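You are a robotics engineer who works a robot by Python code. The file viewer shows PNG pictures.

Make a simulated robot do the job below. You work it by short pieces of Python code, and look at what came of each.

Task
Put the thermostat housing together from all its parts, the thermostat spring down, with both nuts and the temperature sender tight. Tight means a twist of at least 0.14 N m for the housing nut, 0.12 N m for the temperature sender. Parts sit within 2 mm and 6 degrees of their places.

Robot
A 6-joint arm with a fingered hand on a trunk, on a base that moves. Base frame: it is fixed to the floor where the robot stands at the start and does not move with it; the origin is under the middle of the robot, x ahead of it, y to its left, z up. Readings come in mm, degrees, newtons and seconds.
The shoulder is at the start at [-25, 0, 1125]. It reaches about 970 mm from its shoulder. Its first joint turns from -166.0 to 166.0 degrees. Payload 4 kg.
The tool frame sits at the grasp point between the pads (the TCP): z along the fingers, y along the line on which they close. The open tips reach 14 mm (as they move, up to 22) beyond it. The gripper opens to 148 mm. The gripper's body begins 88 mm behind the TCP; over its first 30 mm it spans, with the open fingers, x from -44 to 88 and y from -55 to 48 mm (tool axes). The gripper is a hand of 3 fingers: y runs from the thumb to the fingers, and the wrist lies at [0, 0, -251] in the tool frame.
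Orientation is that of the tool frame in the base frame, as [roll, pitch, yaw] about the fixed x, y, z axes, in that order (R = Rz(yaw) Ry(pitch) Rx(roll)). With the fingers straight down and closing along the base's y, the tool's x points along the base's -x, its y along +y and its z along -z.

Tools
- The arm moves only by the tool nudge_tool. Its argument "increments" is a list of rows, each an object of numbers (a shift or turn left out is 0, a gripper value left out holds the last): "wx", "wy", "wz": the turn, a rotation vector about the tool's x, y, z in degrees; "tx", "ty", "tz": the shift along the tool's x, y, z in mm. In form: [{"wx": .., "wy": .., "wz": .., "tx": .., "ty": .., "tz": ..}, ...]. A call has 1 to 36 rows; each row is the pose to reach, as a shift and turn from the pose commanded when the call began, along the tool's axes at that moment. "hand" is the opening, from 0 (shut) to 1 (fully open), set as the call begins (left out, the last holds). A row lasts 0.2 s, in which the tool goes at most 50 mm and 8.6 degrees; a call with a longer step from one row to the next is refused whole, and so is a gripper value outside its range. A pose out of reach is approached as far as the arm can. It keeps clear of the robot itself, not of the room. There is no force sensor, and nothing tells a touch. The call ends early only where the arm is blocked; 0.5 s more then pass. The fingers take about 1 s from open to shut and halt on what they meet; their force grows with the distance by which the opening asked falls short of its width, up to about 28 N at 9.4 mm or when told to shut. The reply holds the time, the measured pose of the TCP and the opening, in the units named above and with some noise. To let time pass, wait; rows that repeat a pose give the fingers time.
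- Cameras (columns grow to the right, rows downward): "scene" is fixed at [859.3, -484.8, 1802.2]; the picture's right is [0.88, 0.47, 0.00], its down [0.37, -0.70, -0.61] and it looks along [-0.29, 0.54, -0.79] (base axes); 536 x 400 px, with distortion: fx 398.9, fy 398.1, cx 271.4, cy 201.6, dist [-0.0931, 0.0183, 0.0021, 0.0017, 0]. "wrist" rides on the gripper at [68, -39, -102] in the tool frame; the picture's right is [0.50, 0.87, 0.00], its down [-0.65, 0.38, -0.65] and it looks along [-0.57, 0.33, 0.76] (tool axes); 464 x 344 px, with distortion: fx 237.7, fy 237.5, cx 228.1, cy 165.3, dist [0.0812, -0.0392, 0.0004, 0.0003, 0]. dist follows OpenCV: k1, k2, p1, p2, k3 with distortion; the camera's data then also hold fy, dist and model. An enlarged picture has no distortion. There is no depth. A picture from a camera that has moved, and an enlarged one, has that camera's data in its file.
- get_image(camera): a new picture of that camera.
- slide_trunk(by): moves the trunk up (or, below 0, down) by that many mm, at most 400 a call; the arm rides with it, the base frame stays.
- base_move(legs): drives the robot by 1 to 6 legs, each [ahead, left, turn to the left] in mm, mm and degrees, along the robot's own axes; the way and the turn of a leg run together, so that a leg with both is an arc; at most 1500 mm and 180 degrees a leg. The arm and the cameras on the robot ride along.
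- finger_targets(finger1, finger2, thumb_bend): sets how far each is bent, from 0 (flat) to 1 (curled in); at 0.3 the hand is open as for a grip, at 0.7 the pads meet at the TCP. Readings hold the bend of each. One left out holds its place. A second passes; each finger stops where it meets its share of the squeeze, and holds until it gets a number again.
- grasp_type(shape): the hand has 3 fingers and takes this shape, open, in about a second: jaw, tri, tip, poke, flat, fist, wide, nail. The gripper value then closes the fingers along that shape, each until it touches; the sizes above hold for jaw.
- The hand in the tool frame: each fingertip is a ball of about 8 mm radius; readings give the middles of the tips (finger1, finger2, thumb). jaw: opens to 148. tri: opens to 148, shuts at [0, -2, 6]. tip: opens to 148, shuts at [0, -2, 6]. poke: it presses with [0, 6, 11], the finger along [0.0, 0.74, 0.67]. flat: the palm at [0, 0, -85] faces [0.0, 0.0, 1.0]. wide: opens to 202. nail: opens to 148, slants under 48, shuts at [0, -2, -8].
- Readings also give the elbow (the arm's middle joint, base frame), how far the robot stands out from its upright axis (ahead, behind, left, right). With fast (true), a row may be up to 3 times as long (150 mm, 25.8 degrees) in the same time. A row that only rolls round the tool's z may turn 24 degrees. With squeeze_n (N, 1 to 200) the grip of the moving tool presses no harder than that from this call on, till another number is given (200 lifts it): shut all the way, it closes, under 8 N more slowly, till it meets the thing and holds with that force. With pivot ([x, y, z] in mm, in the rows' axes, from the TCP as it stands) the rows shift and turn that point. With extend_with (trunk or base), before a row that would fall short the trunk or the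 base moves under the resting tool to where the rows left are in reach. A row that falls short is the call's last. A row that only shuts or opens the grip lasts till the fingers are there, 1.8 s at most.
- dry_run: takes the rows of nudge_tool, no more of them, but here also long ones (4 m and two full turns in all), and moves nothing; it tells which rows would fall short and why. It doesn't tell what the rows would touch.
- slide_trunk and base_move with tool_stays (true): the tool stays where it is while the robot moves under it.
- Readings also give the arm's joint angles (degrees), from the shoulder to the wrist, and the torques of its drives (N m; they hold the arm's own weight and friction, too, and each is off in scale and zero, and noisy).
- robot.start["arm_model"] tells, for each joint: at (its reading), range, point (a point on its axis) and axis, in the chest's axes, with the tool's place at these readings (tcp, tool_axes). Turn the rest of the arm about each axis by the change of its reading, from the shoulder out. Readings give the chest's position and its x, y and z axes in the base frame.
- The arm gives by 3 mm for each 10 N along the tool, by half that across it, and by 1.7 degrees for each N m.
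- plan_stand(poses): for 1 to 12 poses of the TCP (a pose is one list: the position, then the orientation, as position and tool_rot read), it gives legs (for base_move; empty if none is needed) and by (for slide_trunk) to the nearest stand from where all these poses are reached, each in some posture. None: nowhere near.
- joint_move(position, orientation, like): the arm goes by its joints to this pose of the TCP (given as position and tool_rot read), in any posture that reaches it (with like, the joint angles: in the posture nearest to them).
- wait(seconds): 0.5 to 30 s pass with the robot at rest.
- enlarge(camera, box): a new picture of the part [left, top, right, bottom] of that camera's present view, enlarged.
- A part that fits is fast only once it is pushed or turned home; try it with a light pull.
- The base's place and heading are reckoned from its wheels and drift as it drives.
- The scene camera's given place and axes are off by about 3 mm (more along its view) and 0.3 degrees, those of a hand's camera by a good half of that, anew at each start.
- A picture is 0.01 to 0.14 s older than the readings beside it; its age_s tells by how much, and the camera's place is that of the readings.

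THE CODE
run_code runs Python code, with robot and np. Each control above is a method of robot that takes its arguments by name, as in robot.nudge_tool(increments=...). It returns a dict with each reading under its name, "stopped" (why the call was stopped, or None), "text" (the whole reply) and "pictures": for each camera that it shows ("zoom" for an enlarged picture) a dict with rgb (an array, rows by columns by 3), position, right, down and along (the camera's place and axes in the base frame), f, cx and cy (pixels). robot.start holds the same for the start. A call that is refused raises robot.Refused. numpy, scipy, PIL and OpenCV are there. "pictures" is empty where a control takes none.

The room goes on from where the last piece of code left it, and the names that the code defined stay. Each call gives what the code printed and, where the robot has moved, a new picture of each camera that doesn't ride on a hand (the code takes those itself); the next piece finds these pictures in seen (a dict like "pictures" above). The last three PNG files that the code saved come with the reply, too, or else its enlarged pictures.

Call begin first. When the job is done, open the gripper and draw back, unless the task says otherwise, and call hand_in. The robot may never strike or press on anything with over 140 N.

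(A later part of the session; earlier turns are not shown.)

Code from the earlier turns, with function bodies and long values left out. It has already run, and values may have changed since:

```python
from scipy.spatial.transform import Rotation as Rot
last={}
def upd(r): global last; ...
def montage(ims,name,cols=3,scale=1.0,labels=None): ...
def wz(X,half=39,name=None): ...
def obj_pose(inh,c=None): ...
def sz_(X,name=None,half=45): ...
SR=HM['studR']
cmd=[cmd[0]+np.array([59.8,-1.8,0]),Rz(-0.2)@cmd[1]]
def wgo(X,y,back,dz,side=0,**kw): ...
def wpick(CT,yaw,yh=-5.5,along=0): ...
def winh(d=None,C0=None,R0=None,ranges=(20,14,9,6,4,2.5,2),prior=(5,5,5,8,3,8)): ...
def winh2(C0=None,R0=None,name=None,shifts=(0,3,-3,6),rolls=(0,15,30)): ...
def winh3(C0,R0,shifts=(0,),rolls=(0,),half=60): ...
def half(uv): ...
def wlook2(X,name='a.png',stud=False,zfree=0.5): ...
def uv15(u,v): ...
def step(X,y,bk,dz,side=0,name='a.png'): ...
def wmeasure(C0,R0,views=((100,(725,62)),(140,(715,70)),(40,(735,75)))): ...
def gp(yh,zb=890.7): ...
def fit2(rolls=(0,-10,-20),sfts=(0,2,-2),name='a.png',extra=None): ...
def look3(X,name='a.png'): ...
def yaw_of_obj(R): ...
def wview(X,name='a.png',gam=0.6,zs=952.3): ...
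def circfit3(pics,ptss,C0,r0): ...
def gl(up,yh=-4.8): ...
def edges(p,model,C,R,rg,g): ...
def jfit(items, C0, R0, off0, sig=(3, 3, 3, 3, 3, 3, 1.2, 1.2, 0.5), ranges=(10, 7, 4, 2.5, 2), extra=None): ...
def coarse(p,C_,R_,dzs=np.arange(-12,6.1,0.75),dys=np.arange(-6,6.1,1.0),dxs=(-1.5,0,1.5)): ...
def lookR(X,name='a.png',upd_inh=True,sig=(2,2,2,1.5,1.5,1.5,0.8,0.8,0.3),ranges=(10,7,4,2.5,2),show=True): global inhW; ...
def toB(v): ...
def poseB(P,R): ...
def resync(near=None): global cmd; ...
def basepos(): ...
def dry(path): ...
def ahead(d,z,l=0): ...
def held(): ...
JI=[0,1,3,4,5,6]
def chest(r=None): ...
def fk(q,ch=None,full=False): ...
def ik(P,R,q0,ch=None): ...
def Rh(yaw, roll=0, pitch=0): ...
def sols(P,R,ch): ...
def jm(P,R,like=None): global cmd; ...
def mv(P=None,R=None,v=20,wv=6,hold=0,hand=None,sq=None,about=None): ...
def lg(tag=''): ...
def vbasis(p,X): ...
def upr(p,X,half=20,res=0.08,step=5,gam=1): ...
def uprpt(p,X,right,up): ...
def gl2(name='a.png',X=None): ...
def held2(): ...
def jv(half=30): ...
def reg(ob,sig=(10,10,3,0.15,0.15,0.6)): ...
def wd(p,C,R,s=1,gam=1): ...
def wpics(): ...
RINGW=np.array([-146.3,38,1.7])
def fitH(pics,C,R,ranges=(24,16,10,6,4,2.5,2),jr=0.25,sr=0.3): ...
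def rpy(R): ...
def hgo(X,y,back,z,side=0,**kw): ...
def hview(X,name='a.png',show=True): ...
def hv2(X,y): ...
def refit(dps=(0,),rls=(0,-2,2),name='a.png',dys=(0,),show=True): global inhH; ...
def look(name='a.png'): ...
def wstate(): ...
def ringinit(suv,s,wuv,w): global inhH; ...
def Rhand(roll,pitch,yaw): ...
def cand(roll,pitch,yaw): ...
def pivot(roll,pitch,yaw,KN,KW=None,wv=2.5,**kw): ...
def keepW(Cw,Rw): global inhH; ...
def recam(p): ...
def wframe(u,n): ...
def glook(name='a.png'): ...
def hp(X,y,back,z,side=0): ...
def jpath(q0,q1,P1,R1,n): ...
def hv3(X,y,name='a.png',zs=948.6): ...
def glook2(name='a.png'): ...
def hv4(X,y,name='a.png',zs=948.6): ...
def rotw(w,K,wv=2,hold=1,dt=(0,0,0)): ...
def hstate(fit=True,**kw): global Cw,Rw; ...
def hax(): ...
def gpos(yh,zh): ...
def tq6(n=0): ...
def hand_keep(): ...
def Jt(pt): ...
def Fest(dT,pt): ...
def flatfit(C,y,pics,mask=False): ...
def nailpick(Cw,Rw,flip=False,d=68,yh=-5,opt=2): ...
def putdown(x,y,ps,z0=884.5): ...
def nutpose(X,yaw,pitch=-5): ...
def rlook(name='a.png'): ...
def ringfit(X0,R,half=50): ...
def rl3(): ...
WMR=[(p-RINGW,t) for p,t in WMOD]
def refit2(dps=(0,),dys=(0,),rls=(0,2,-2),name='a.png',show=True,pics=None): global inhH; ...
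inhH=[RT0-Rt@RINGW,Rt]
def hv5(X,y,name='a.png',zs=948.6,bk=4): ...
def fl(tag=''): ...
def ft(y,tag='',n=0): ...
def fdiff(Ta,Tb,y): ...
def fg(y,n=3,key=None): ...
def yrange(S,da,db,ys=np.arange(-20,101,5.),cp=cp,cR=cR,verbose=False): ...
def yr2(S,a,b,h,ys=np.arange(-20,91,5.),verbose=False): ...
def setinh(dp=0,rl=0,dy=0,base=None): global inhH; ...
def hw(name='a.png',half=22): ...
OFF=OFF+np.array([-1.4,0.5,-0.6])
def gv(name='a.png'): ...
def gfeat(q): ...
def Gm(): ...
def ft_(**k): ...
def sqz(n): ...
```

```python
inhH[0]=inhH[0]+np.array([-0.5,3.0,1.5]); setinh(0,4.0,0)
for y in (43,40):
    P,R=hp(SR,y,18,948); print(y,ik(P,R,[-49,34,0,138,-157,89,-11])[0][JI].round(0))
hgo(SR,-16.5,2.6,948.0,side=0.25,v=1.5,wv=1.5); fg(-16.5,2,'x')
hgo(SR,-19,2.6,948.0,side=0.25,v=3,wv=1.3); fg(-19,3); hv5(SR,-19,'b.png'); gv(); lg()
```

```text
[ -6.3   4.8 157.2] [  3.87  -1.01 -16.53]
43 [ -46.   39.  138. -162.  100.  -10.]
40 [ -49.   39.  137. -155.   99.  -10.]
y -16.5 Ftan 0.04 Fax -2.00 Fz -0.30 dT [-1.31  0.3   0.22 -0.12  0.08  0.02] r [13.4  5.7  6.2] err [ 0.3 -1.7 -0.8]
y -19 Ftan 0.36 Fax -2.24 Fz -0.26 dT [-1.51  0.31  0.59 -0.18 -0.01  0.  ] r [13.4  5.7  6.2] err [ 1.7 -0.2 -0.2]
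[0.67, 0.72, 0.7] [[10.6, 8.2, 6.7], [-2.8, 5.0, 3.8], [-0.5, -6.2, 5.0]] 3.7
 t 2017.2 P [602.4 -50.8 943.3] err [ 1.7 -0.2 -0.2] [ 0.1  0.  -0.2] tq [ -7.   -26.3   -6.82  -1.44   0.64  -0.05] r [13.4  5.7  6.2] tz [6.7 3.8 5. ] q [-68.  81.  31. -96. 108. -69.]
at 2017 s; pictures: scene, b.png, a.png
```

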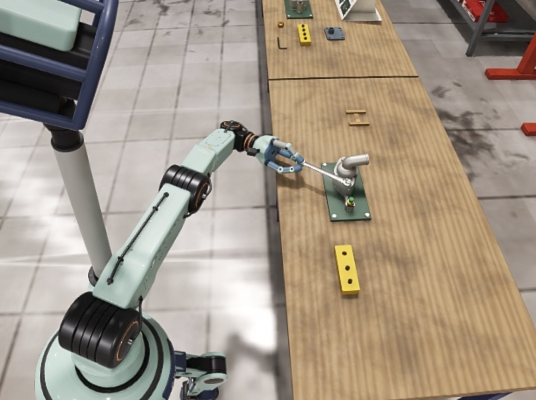

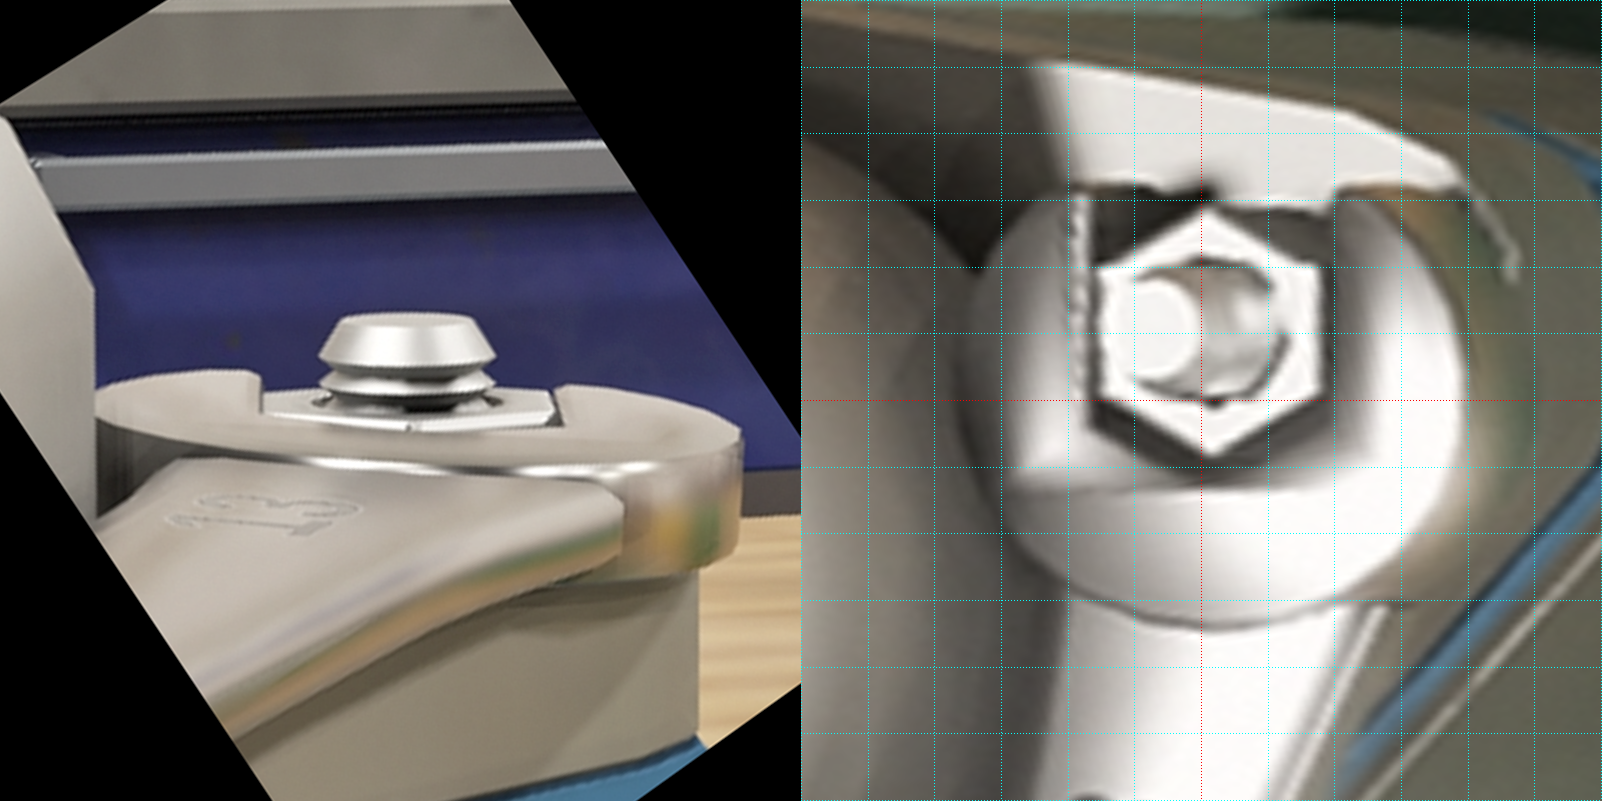

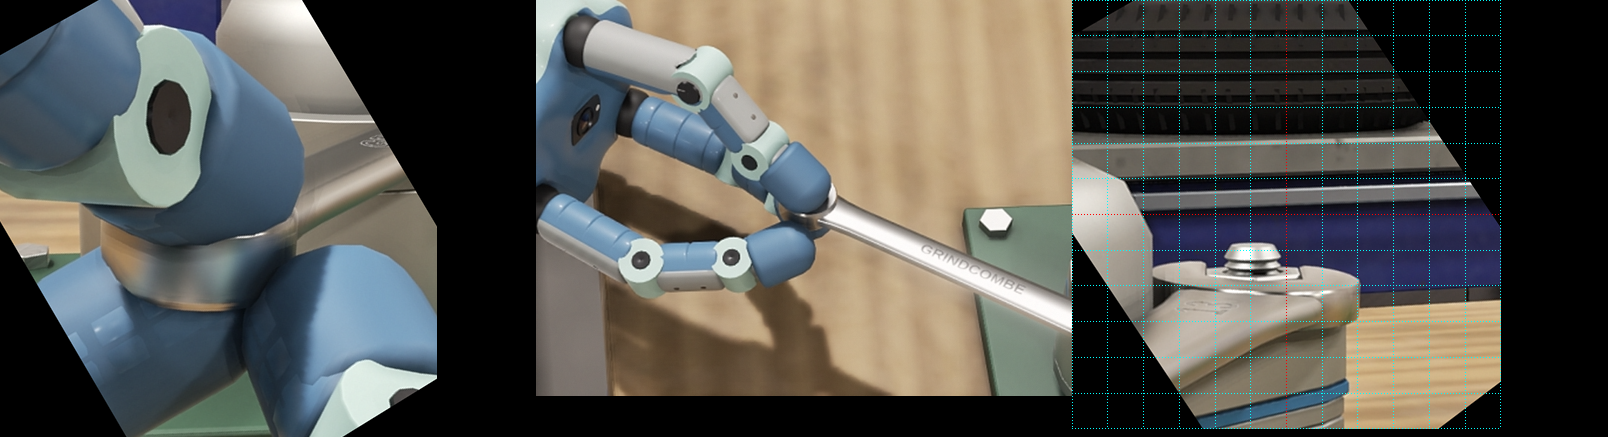

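```python
setinh(0,4.0,0); hgo(SR,-19,2.4,948.0,side=0.25,v=1.5,wv=1.5); fg(-19,3); hv5(SR,-19,'b.png'); gv(); lg()
```

```text
[ -6.4   4.7 157.2] [  3.87  -1.01 -19.03]
y -19 Ftan 0.19 Fax 0.16 Fz 0.14 dT [ 0.17  0.43  0.51 -0.04 -0.05 -0.01] r [12.2  8.2  3.8] err [ 1.  -0.7 -0.2]
[0.67, 0.71, 0.71] [[10.5, 6.3, 7.0], [-5.1, 6.4, 3.9], [-0.2, -3.8, 3.2]] 1.0
 t 2019.4 P [602.4 -51.2 943.4] err [ 1.  -0.7 -0.2] [-0.  -0.2 -0.3] tq [ -5.55 -26.12  -6.84  -1.25   0.6   -0.09] r [12.2  8.2  3.8] tz [7.  3.9 3.2] q [-68.  80.  32. -96. 108. -72.]
at 2019 s; pictures: scene, b.png, a.png
```

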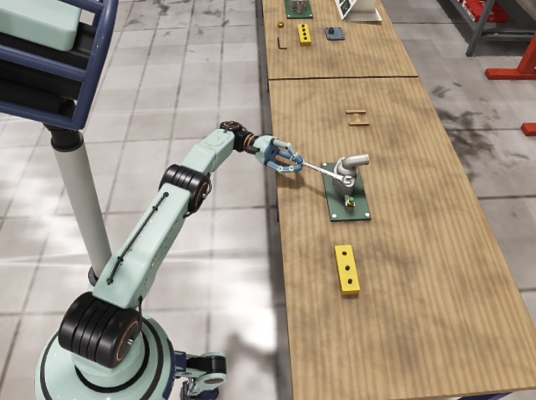

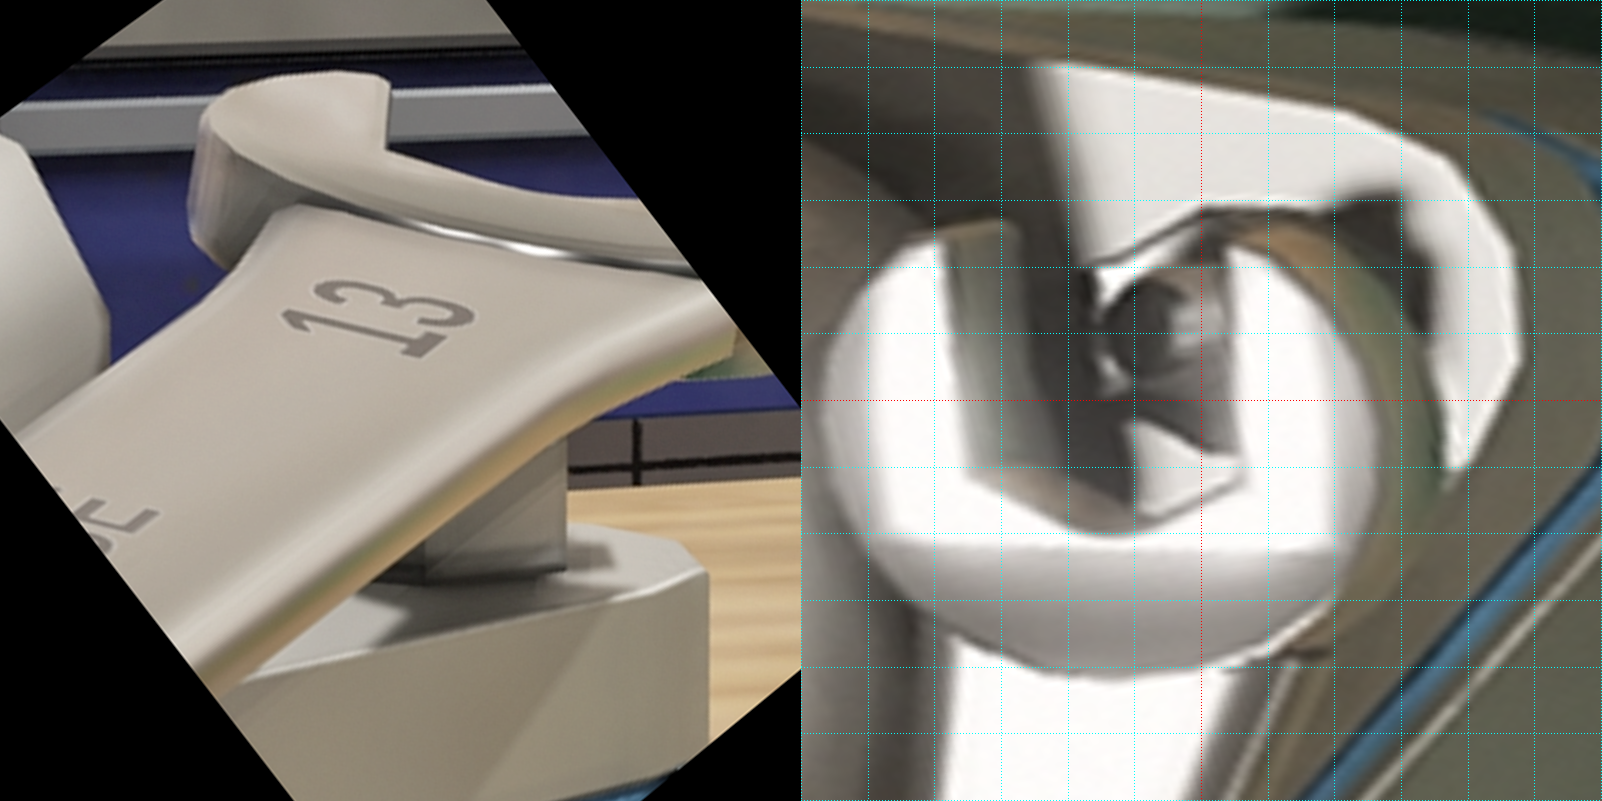

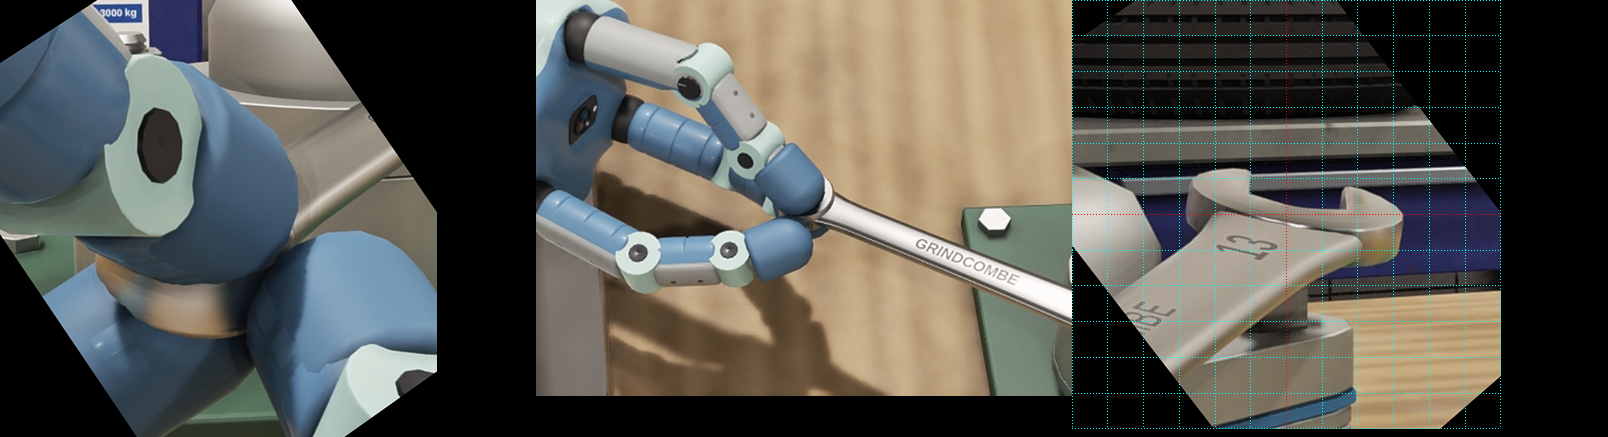

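```python
hgo(SR,-19,30,950,v=5); hgo(SR,-10,60,950,v=8,wv=2); lg(); setinh(-4.6,9,-1.7); p,s=hw('b.png',half=30); gv()
```

```text
t 2022.7 P [533.6 -63.5 945.4] err [ 1.4 -0.8 -1. ] [-0.  -0.2 -0.2] tq [ -5.58 -24.09  -6.22  -0.94   1.08  -0.09] r [12.2  8.2  3.8] tz [7.  3.9 3.2] q [-74.  66.  67. -92. 107. -53.]
[  0.3  -6.2 157.6] [  7.68  -6.59 -12.15]
[0.67, 0.71, 0.71] [[10.5, 6.3, 7.0], [-5.1, 6.4, 3.9], [-0.2, -3.8, 3.2]] 0.9
at 2023 s; pictures: scene, b.png, a.png
```

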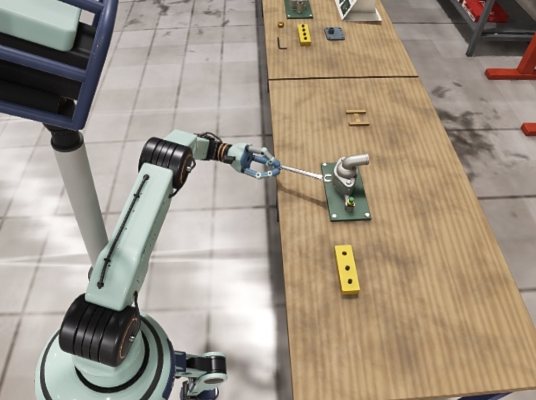

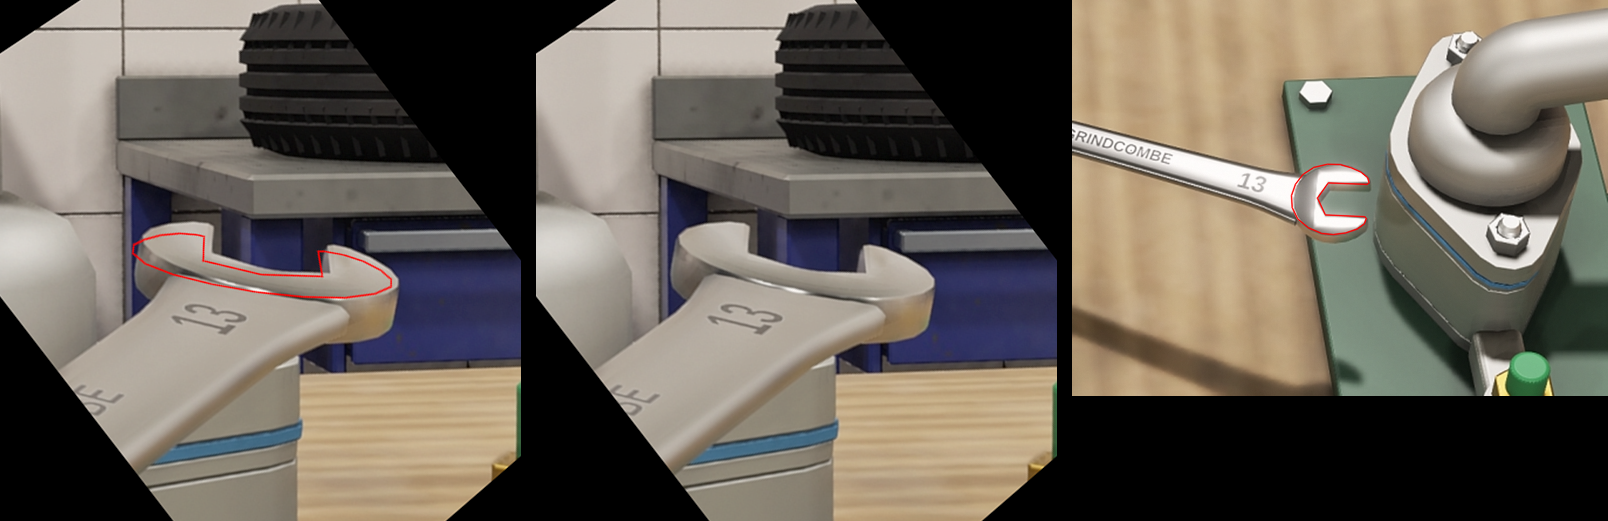

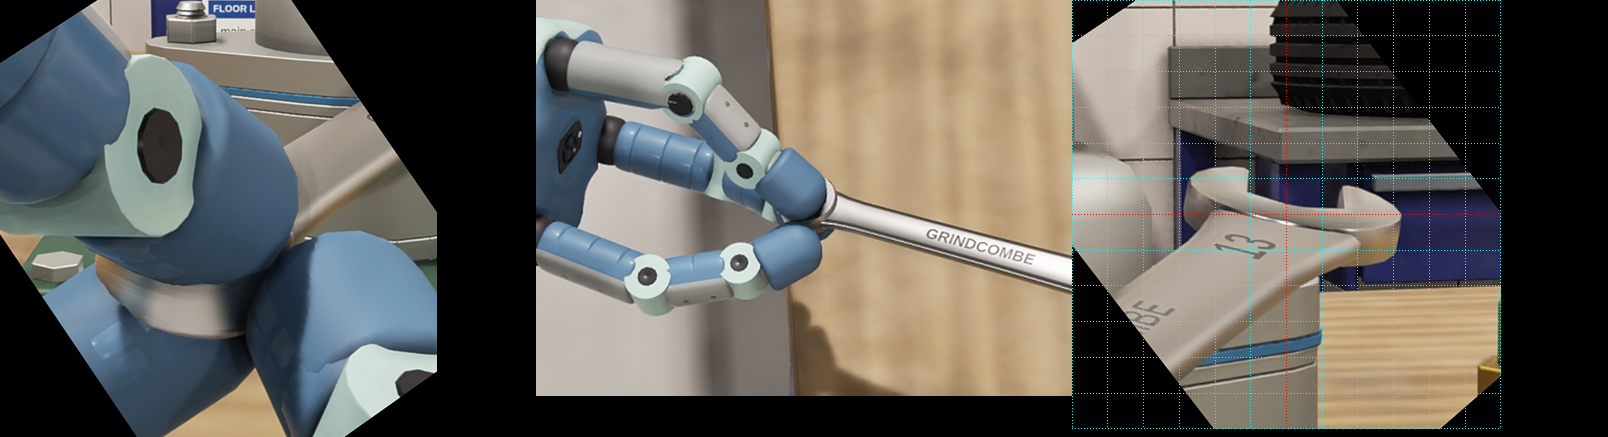

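```python
def inh_from(G,C,rl=0):
    # in-hand pose from ring-top centre G and jaw origin C (tool frame), keeping the present roll + rl
    global inhH
    R0=inhH[1]; a=-(R0@RINGW); b=np.array(C,float)-np.array(G,float); a/=np.linalg.norm(a); b/=np.linalg.norm(b)
    w=np.cross(a,b); R=Rot.from_rotvec(b*np.radians(rl)).as_matrix()@Rot.from_rotvec(w).as_matrix()@R0
    inhH=[np.array(C,float),R]; print(np.array(C)+R@RINGW)
inh_from([-1.5,-1.3,6.3],[0.9,-7.0,157.6],1.0)
hgo(SR,5,62,955,v=8,wv=2.5); lg(); upd(robot.wait(seconds=3)); p,s=hw('b.png',half=22); gv()
```

```text
[-1.5  -1.31  6.56]
 t 2025.1 P [ 518.6 -119.4  955.7] err [-1.2 -1.  -1.9] [-0.  -0.2 -0.2] tq [ -4.8  -19.83  -4.86  -0.72   1.31  -0.09] r [12.2  8.6  3.8] tz [7.  4.9 3.2] q [-75.  47. 103. -98.  94. -46.]
[0.67, 0.71, 0.71] [[10.5, 6.3, 7.0], [-5.6, 6.5, 4.9], [0.3, -4.3, 2.9]] 0.8
at 2028 s; pictures: scene, b.png, a.png
```

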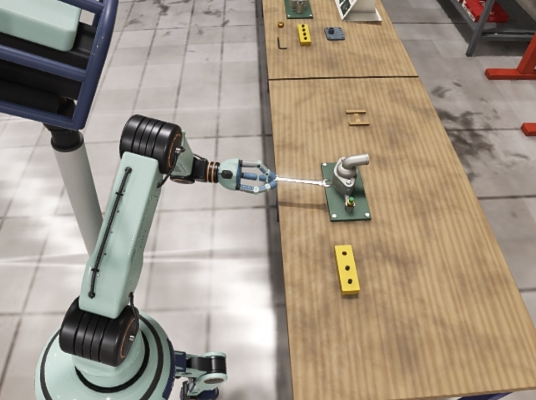

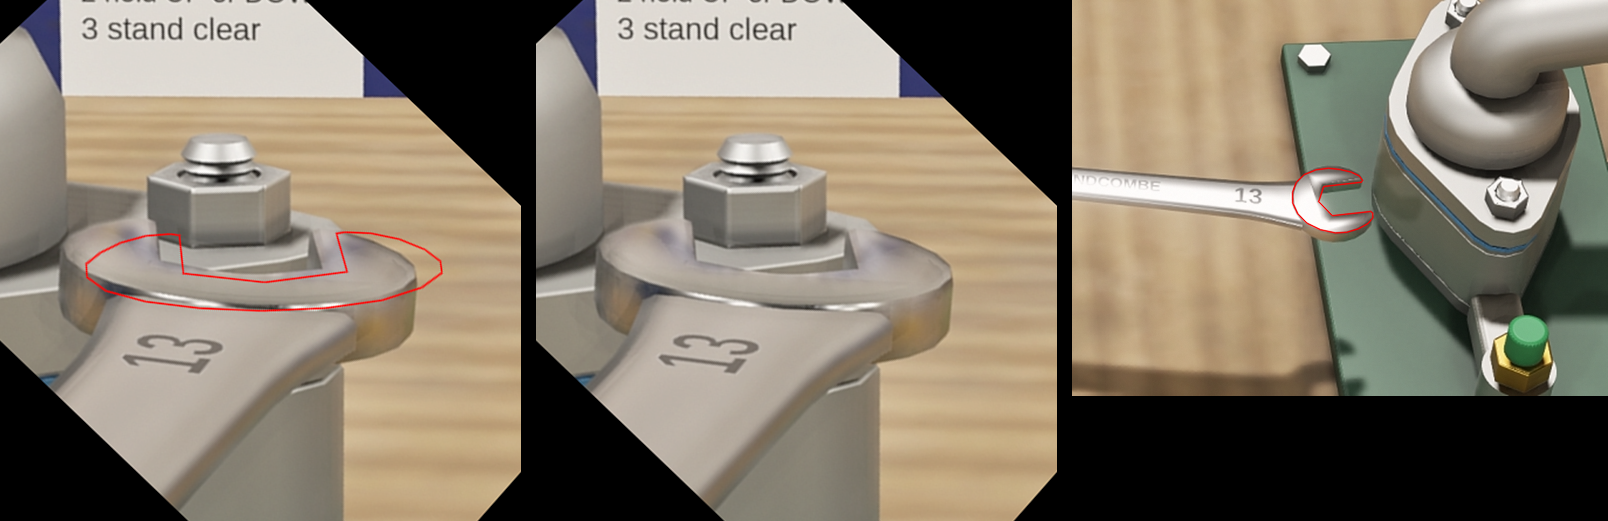

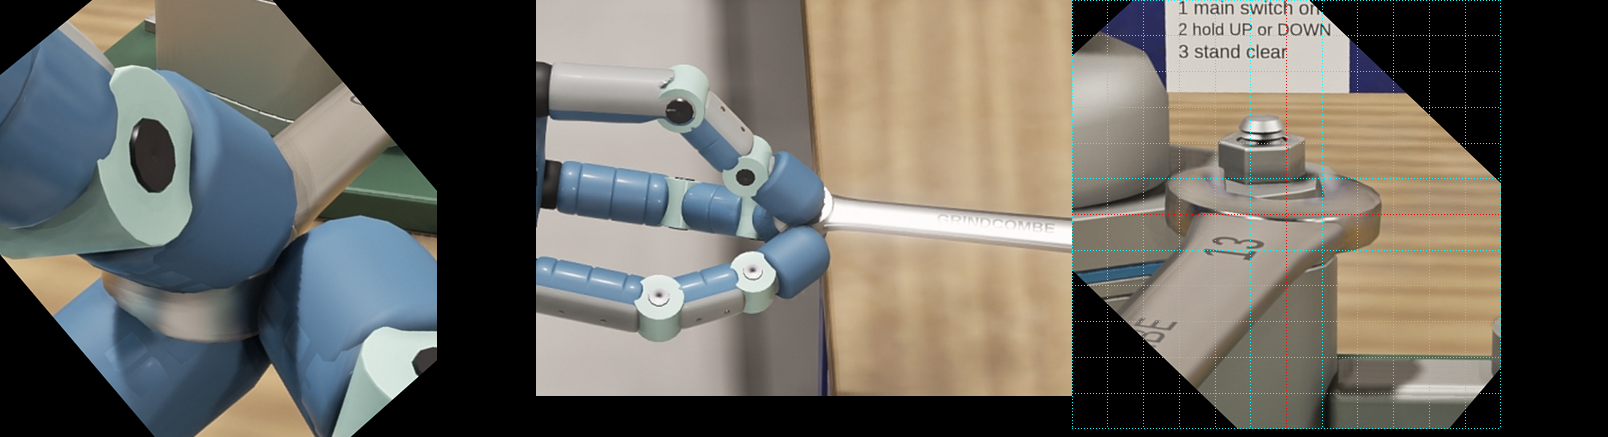

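```python
RT0=np.array([-1.5,-1.3,6.3]); setinh(-0.2,4,0.85)
C,R,of=refit2(rls=(0,),show=False); i1=[x.copy() for x in inhH]
upd(robot.wait(seconds=4)); C,R,of=refit2(rls=(0,)); print(inhH[0]-i1[0], Rot.from_matrix(inhH[1]@i1[1].T).as_rotvec(degrees=True), last['fingertips'])
```

```text
[ -1.1  -8.3 157.6] [ 3.81 -1.23  5.81]
C [ 674.85 -141.76  954.98] rpy [ 4.57 -1.11  5.72] of [-0.65  1.38  0.15] (179, 0.34) inh [ -0.87  -8.19 157.63] [-1.16 -2.02  6.59]
C [ 675.   -141.58  955.36] rpy [ 5.05 -1.3   5.77] of [-0.5   1.31  0.13] (180, 0.35) inh [ -0.95  -8.62 157.73] [-1.11 -2.23  6.7 ]
[-0.08 -0.43  0.1 ] [ 0.08 -0.07  0.51] [[10.5, 6.3, 7.0], [-5.4, 6.3, 5.0], [0.3, -4.3, 2.9]]
at 2032 s; pictures: scene, a.png
```

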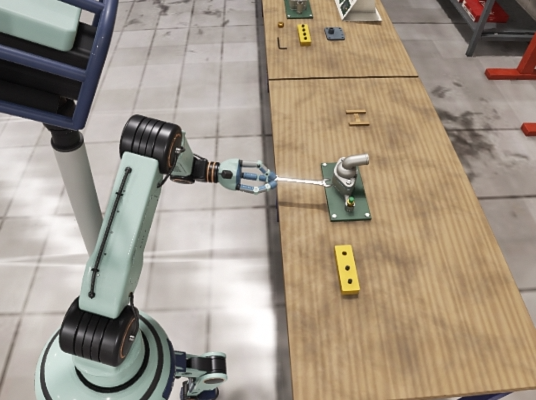

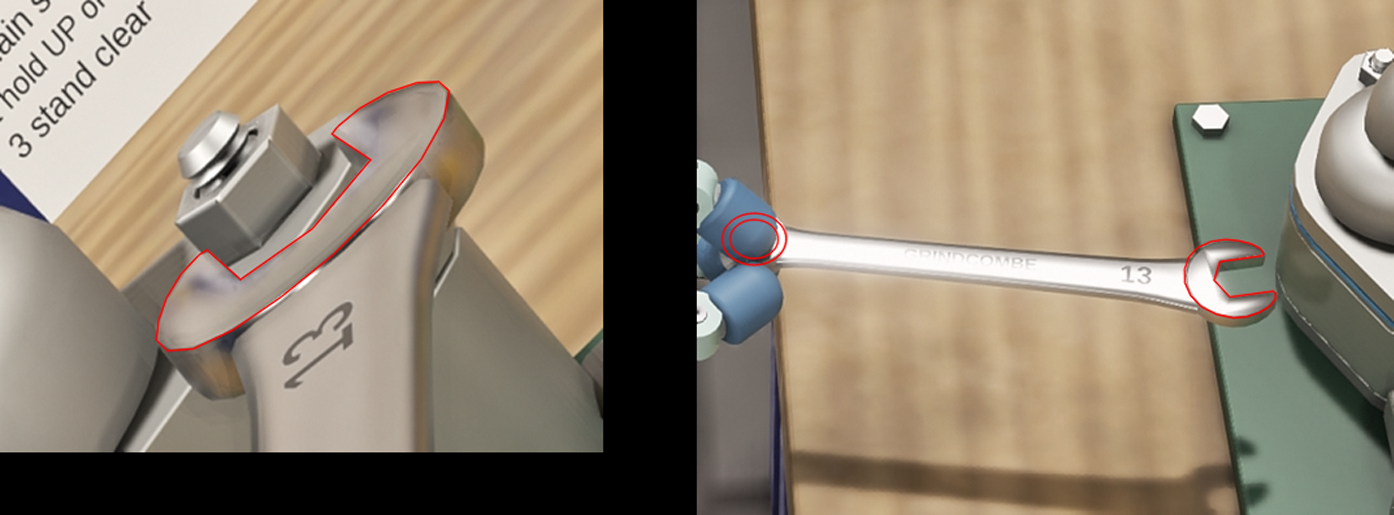

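```python
for bk in (45,18,2):
    P,R=hp(SR,41,bk,950); print(bk,P.round(0),ik(P,R,[-49,34,0,138,-157,89,-31])[0][JI].round(0))
hgo(SR,25,45,955,v=10,wv=3); lg()
hgo(SR,40.7,30,951,v=10,wv=3); lg(); C,R,of=refit2(rls=(0,),name='b.png'); hv3(SR,40.7);
```

```text
45 [ 562. -240.  950.] [ -49.   32.  144. -157.   93.  -29.]
18 [ 582. -222.  950.] [ -48.   33.  140. -158.   89.  -31.]
2 [ 594. -212.  950.] [ -48.   33.  137. -158.   87.  -32.]
 t 2034.1 P [ 540.4 -187.8  954.8] err [ 1.5 -1.4 -1.1] [-0.1  0.  -0.2] tq [ -3.77 -17.17  -2.74  -0.4    1.26  -0.03] r [12.2  8.3  4.3] tz [7.  5.  2.9] q [ -66.   37.  130. -124.   90.  -36.]
 t 2035.8 P [ 572.5 -229.1  950.8] err [ 0.5 -2.4 -0.8] [ 0.2  0.1 -0.3] tq [ -3.2  -15.49  -2.69  -0.26   1.45  -0.08] r [12.2  8.3  4.3] tz [7.  5.  2.9] q [ -48.   32.  141. -157.   91.  -30.]
C [ 713.25 -157.51  948.66] rpy [-1.73  0.61 40.88] of [-2.25 -1.77 -1.44] (133, 0.43) inh [ -2.08  -7.22 157.79] [-1.68 -1.02  6.76]
at 2036 s; pictures: scene, b.png, a.png
```

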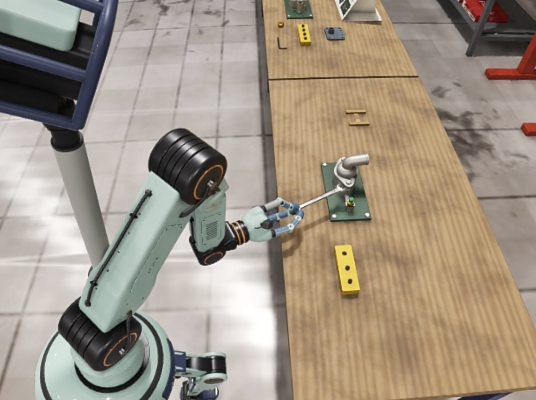

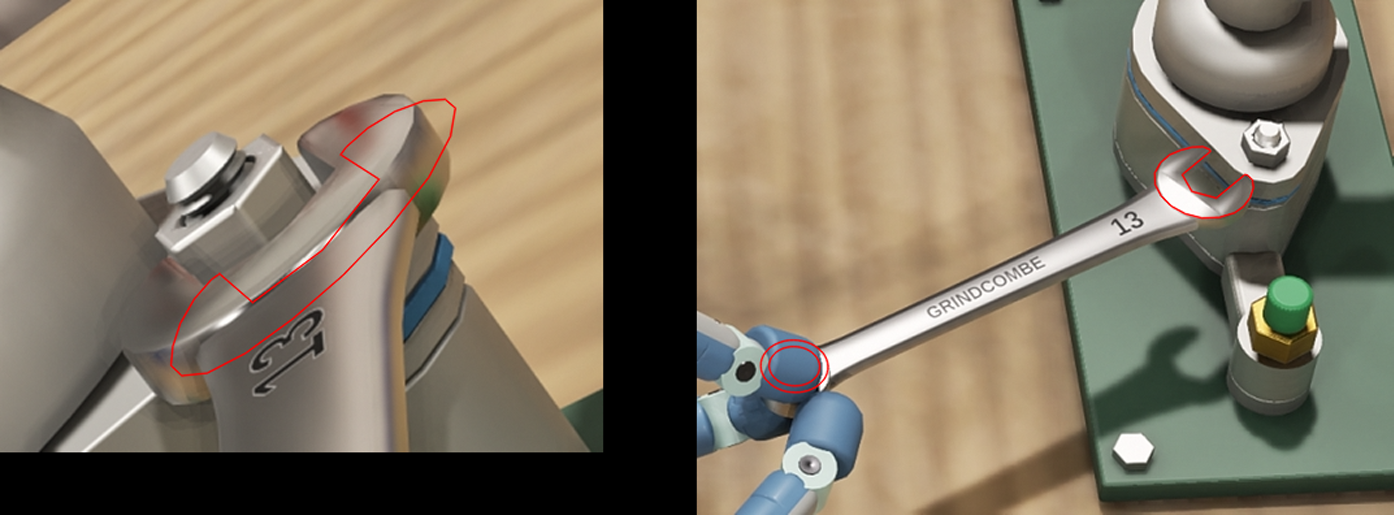

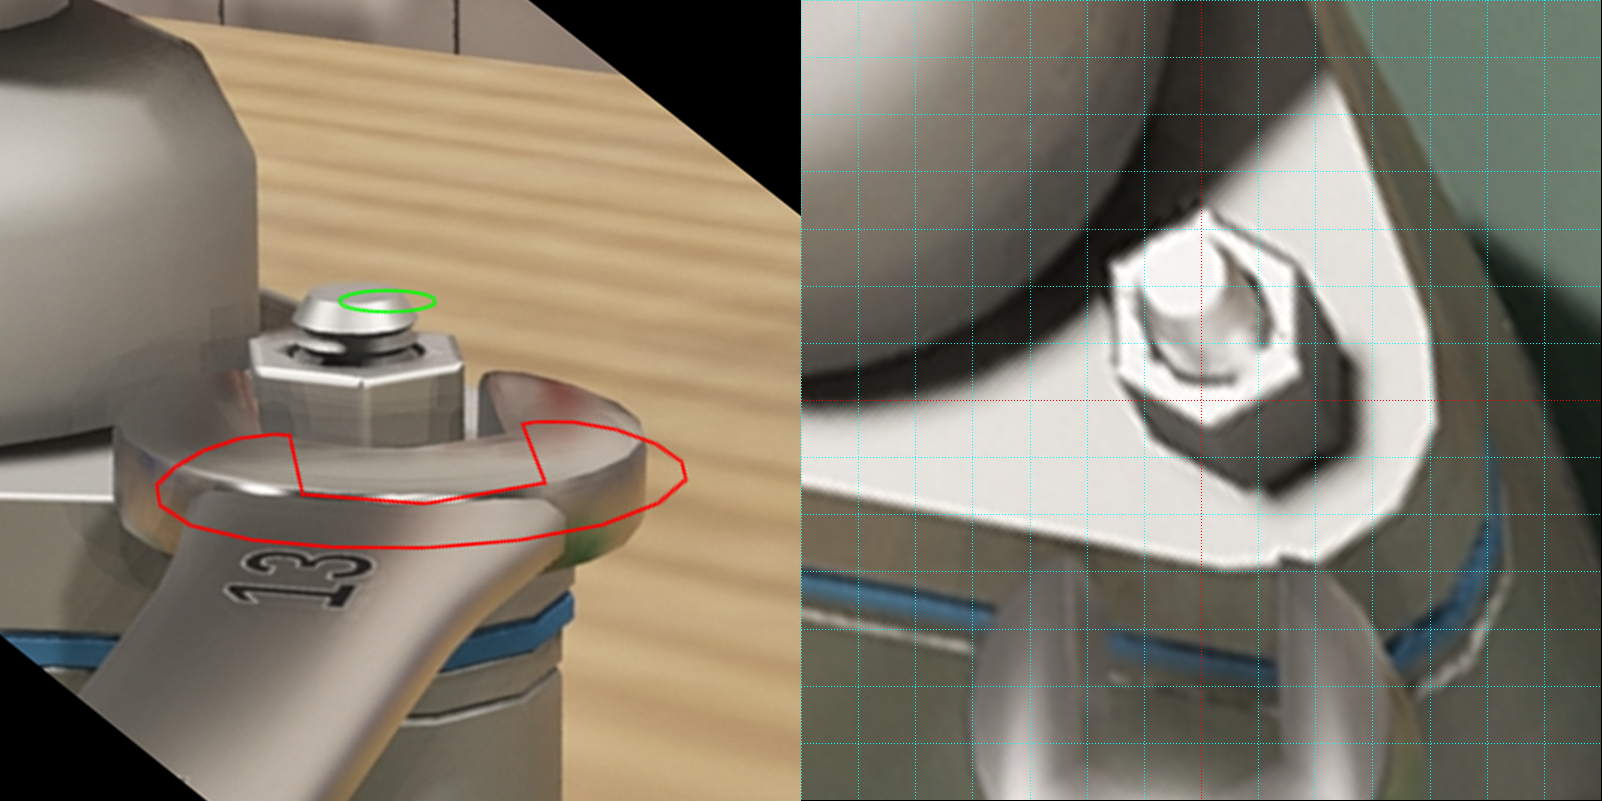

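```python
setinh(-1.15,1.7,0.95)
def refit3(name='b.png',ranges=(7,5,3,2),show=True):
    global inhH
    C0,R0=obj_pose(inhH); G=C0+R0@RINGW; pics=(wz(C0,24),sz_((C0*0.6+G*0.4)-OFF,None,38))
    G1,R,of,q=jfit([(pics[0],WMR,False,1),(pics[1],WMR,True,0.6)],G,R0,OFF.copy(),sig=(0.5,0.5,0.5,3,3,3,2,2,0.7),ranges=ranges); C=G1-R@RINGW
    inhH=[cmd[1].T@(C-cmd[0]),cmd[1].T@R]; print('C',C,'rpy',rpy(R),'of',of,q,'inh',inhH[0],cmd[1].T@(G1-cmd[0]))
    if show: montage([wd(pics[0],C,R),wd(pics[1],C-of,R)],name,2,1.3)
    return C,R,of
C,R,of=refit3(); print(last['fingertips']); gv()
```

```text
[ -3.3 -11.  157.6] [-0.38 -0.92 41.86]
C [ 712.45 -155.25  951.72] rpy [ 1.42 -1.16 41.78] of [-1.56  0.35 -0.6 ] (157, 0.4) inh [ -3.06 -10.98 157.88] [-1.36 -1.58  7.02]
[[10.5, 6.3, 7.0], [-5.4, 6.3, 5.0], [0.3, -4.3, 2.9]]
[0.67, 0.71, 0.72] [[10.5, 6.3, 7.0], [-5.4, 6.3, 5.0], [0.3, -4.3, 2.9]] 0.2
at 2036 s; pictures: b.png, a.png
```

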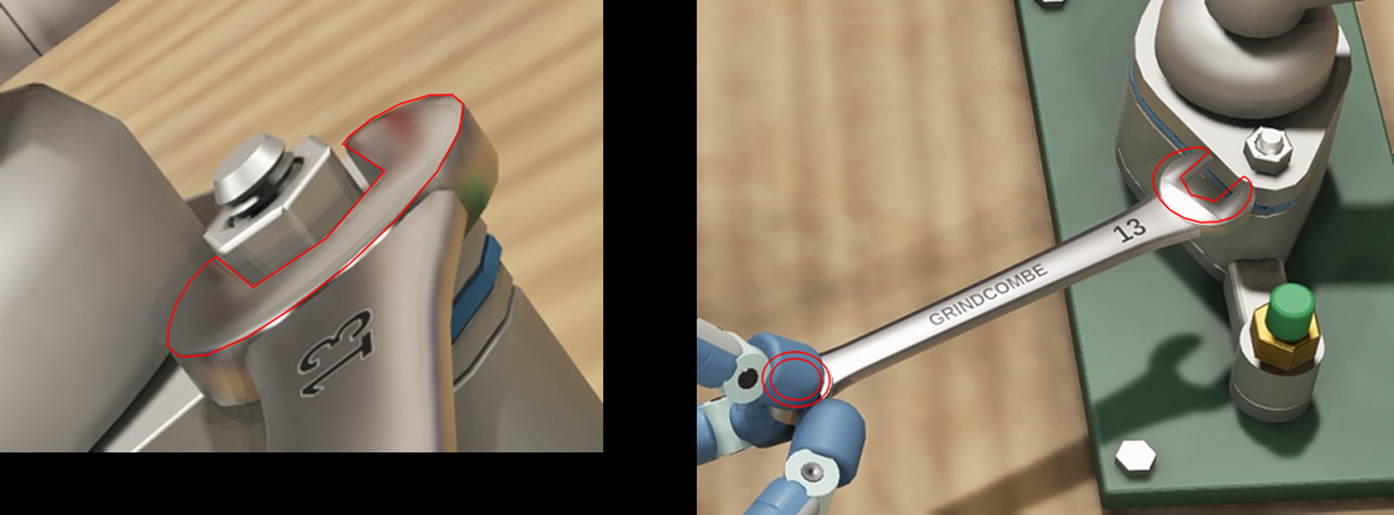

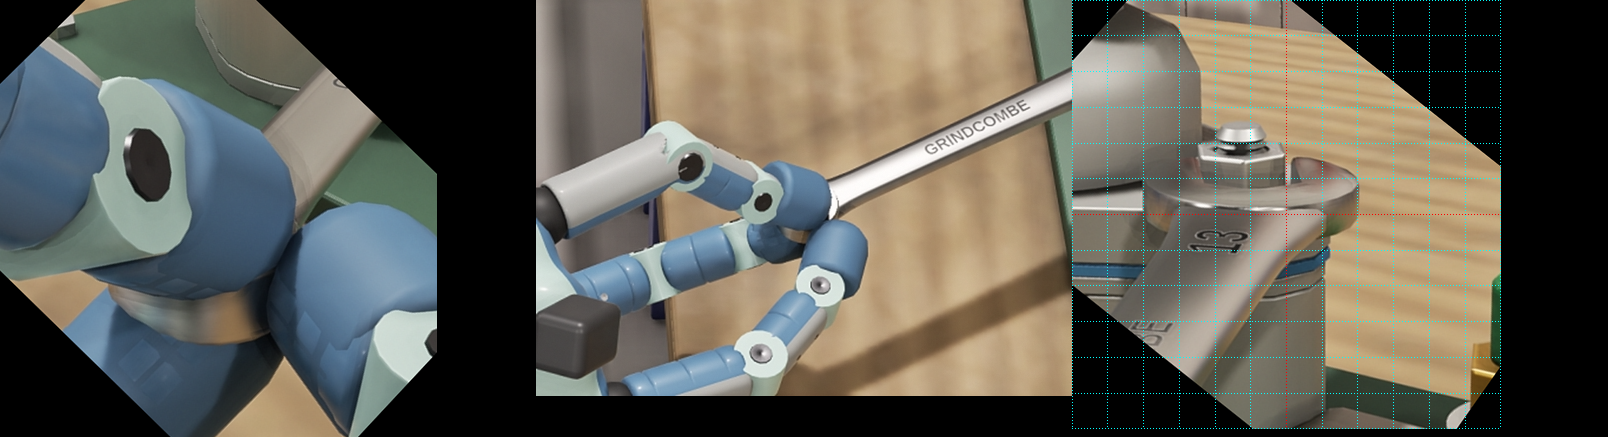

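```python
OFF=OFF+np.array([-1.4,1.6,0.4]); print(OFF)
hgo(SR,40.5,16,948.4,side=0,v=5,wv=2); lg(); Tref=tq6(2); Gref=Gm(); hv5(SR,40.5);
```

```text
[-2.8  1.6 -0.2]
 t 2037.0 P [ 581.  -217.9  949.5] err [-0.  -1.5 -2.7] [-0.1  0.2 -0. ] tq [ -3.44 -16.57  -2.83  -0.32   1.23  -0.1 ] r [12.2  7.4  2.1] tz [7.  5.4 2.1] q [ -50.   33.  139. -154.   88.  -33.]
at 2038 s; pictures: scene, a.png
```

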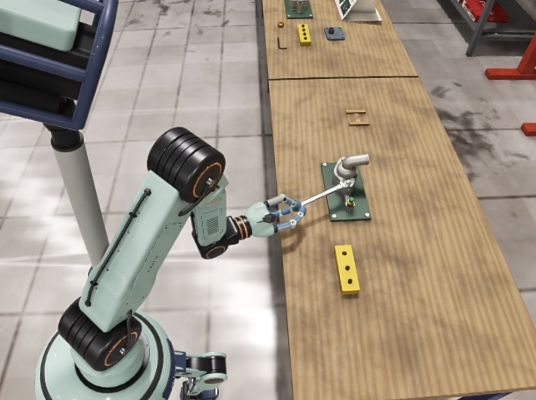

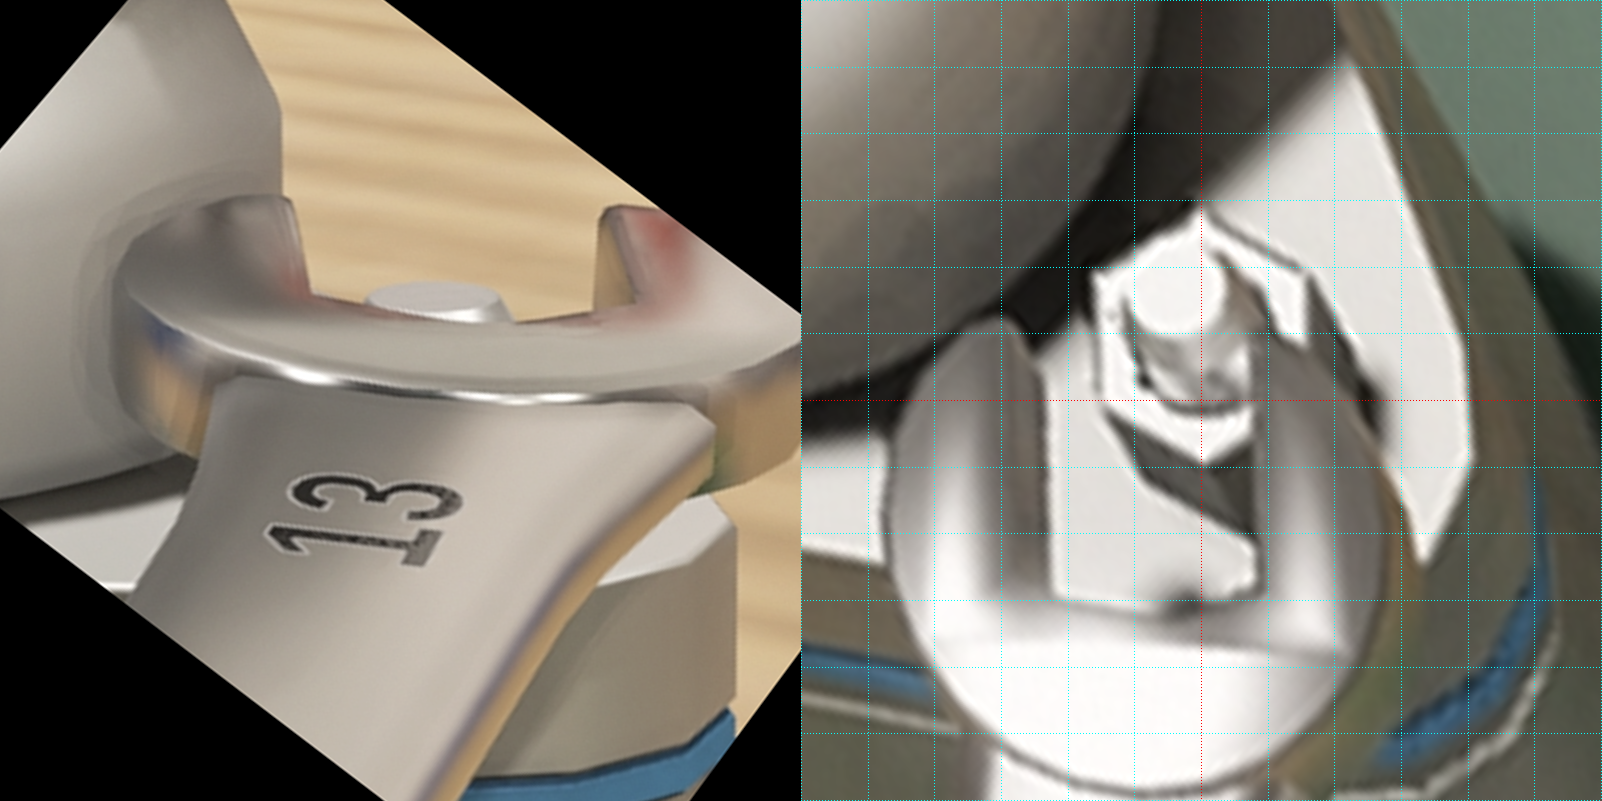

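```python
hgo(SR,38,45,950,v=8,wv=2); setinh(-4.2,1,-0.3)
hgo(SR,14.6,75,945,v=10,wv=3); lg(); gv('a.png'); p,s=hw('b.png',half=26)
```

```text
[  2.4 -20.6 156.9] [-0.08 -4.32 37.7 ]
 t 2041.1 P [ 504.  -157.5  946.6] err [ 1.8 -1.2 -2.7] [ 0.   0.1 -0. ] tq [ -4.   -18.69  -3.42  -0.7    1.28  -0.02] r [12.2  7.4  2.1] tz [7.  5.4 2.1] q [ -75.   40.  119. -104.   88.  -47.]
[0.68, 0.71, 0.73] [[10.5, 6.3, 7.0], [-5.0, 5.4, 5.4], [0.0, -2.1, 2.1]] 0.2
at 2041 s; pictures: scene, a.png, b.png
```

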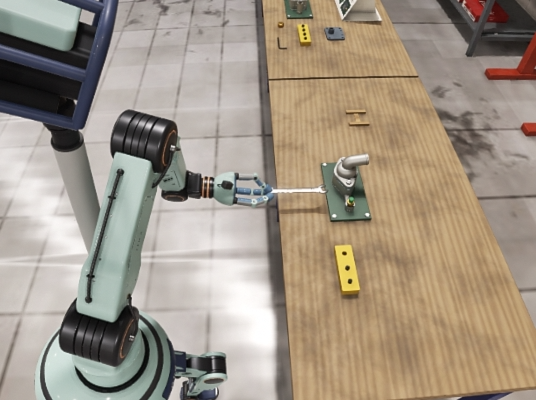

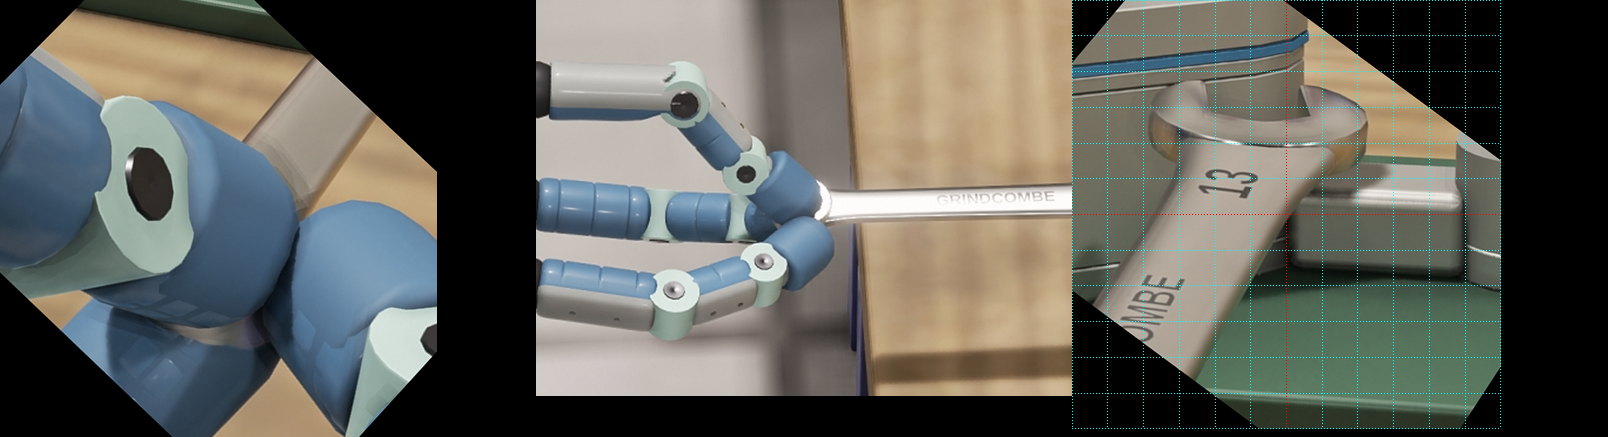

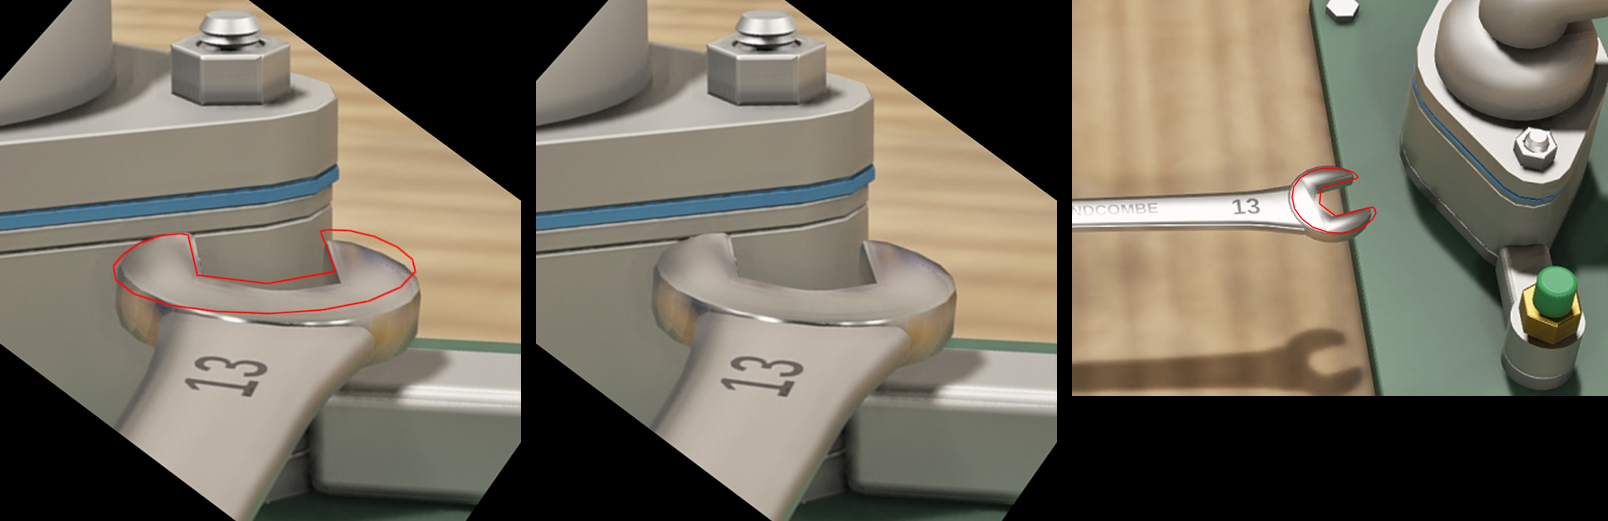

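```python
setinh(0.3,2.5,-0.15); C,R,of=refit3(show=False); i1=[x.copy() for x in inhH]
hgo(SR,30,50,953,v=10,wv=3); upd(robot.wait(seconds=2)); C,R,of=refit3(); print(inhH[0]-i1[0], Rot.from_matrix(inhH[1]@i1[1].T).as_rotvec(degrees=True), last['fingertips']); lg()
```

```text
[  2.3 -19.8 157. ] [ 2.5  -0.34 14.44]
C [ 662.18 -156.3   944.16] rpy [ 4.48 -0.89 14.32] of [-2.05  1.48 -0.15] (180, 0.52) inh [  2.67 -19.75 156.97] [-1.23 -1.55  6.96]
C [ 691.   -160.73  953.35] rpy [ 1.43 -0.69 30.39] of [-3.63  3.05 -0.01] (149, 0.58) inh [  1.96 -20.77 156.63] [-1.42 -1.31  6.77]
[-0.71 -1.02 -0.34] [ 0.52 -0.39  1.5 ] [[10.5, 6.3, 7.0], [-5.0, 5.4, 5.4], [0.0, -2.1, 2.1]]
 t 2045.0 P [ 539.4 -205.4  954.7] err [ 2.1 -2.4 -0.8] [-0.1  0.1 -0.3] tq [ -3.55 -15.56  -3.11  -0.44   1.35  -0.1 ] r [12.2  7.4  2.1] tz [7.  5.4 2.1] q [ -63.   32.  136. -129.   85.  -43.]
at 2045 s; pictures: scene, b.png
```

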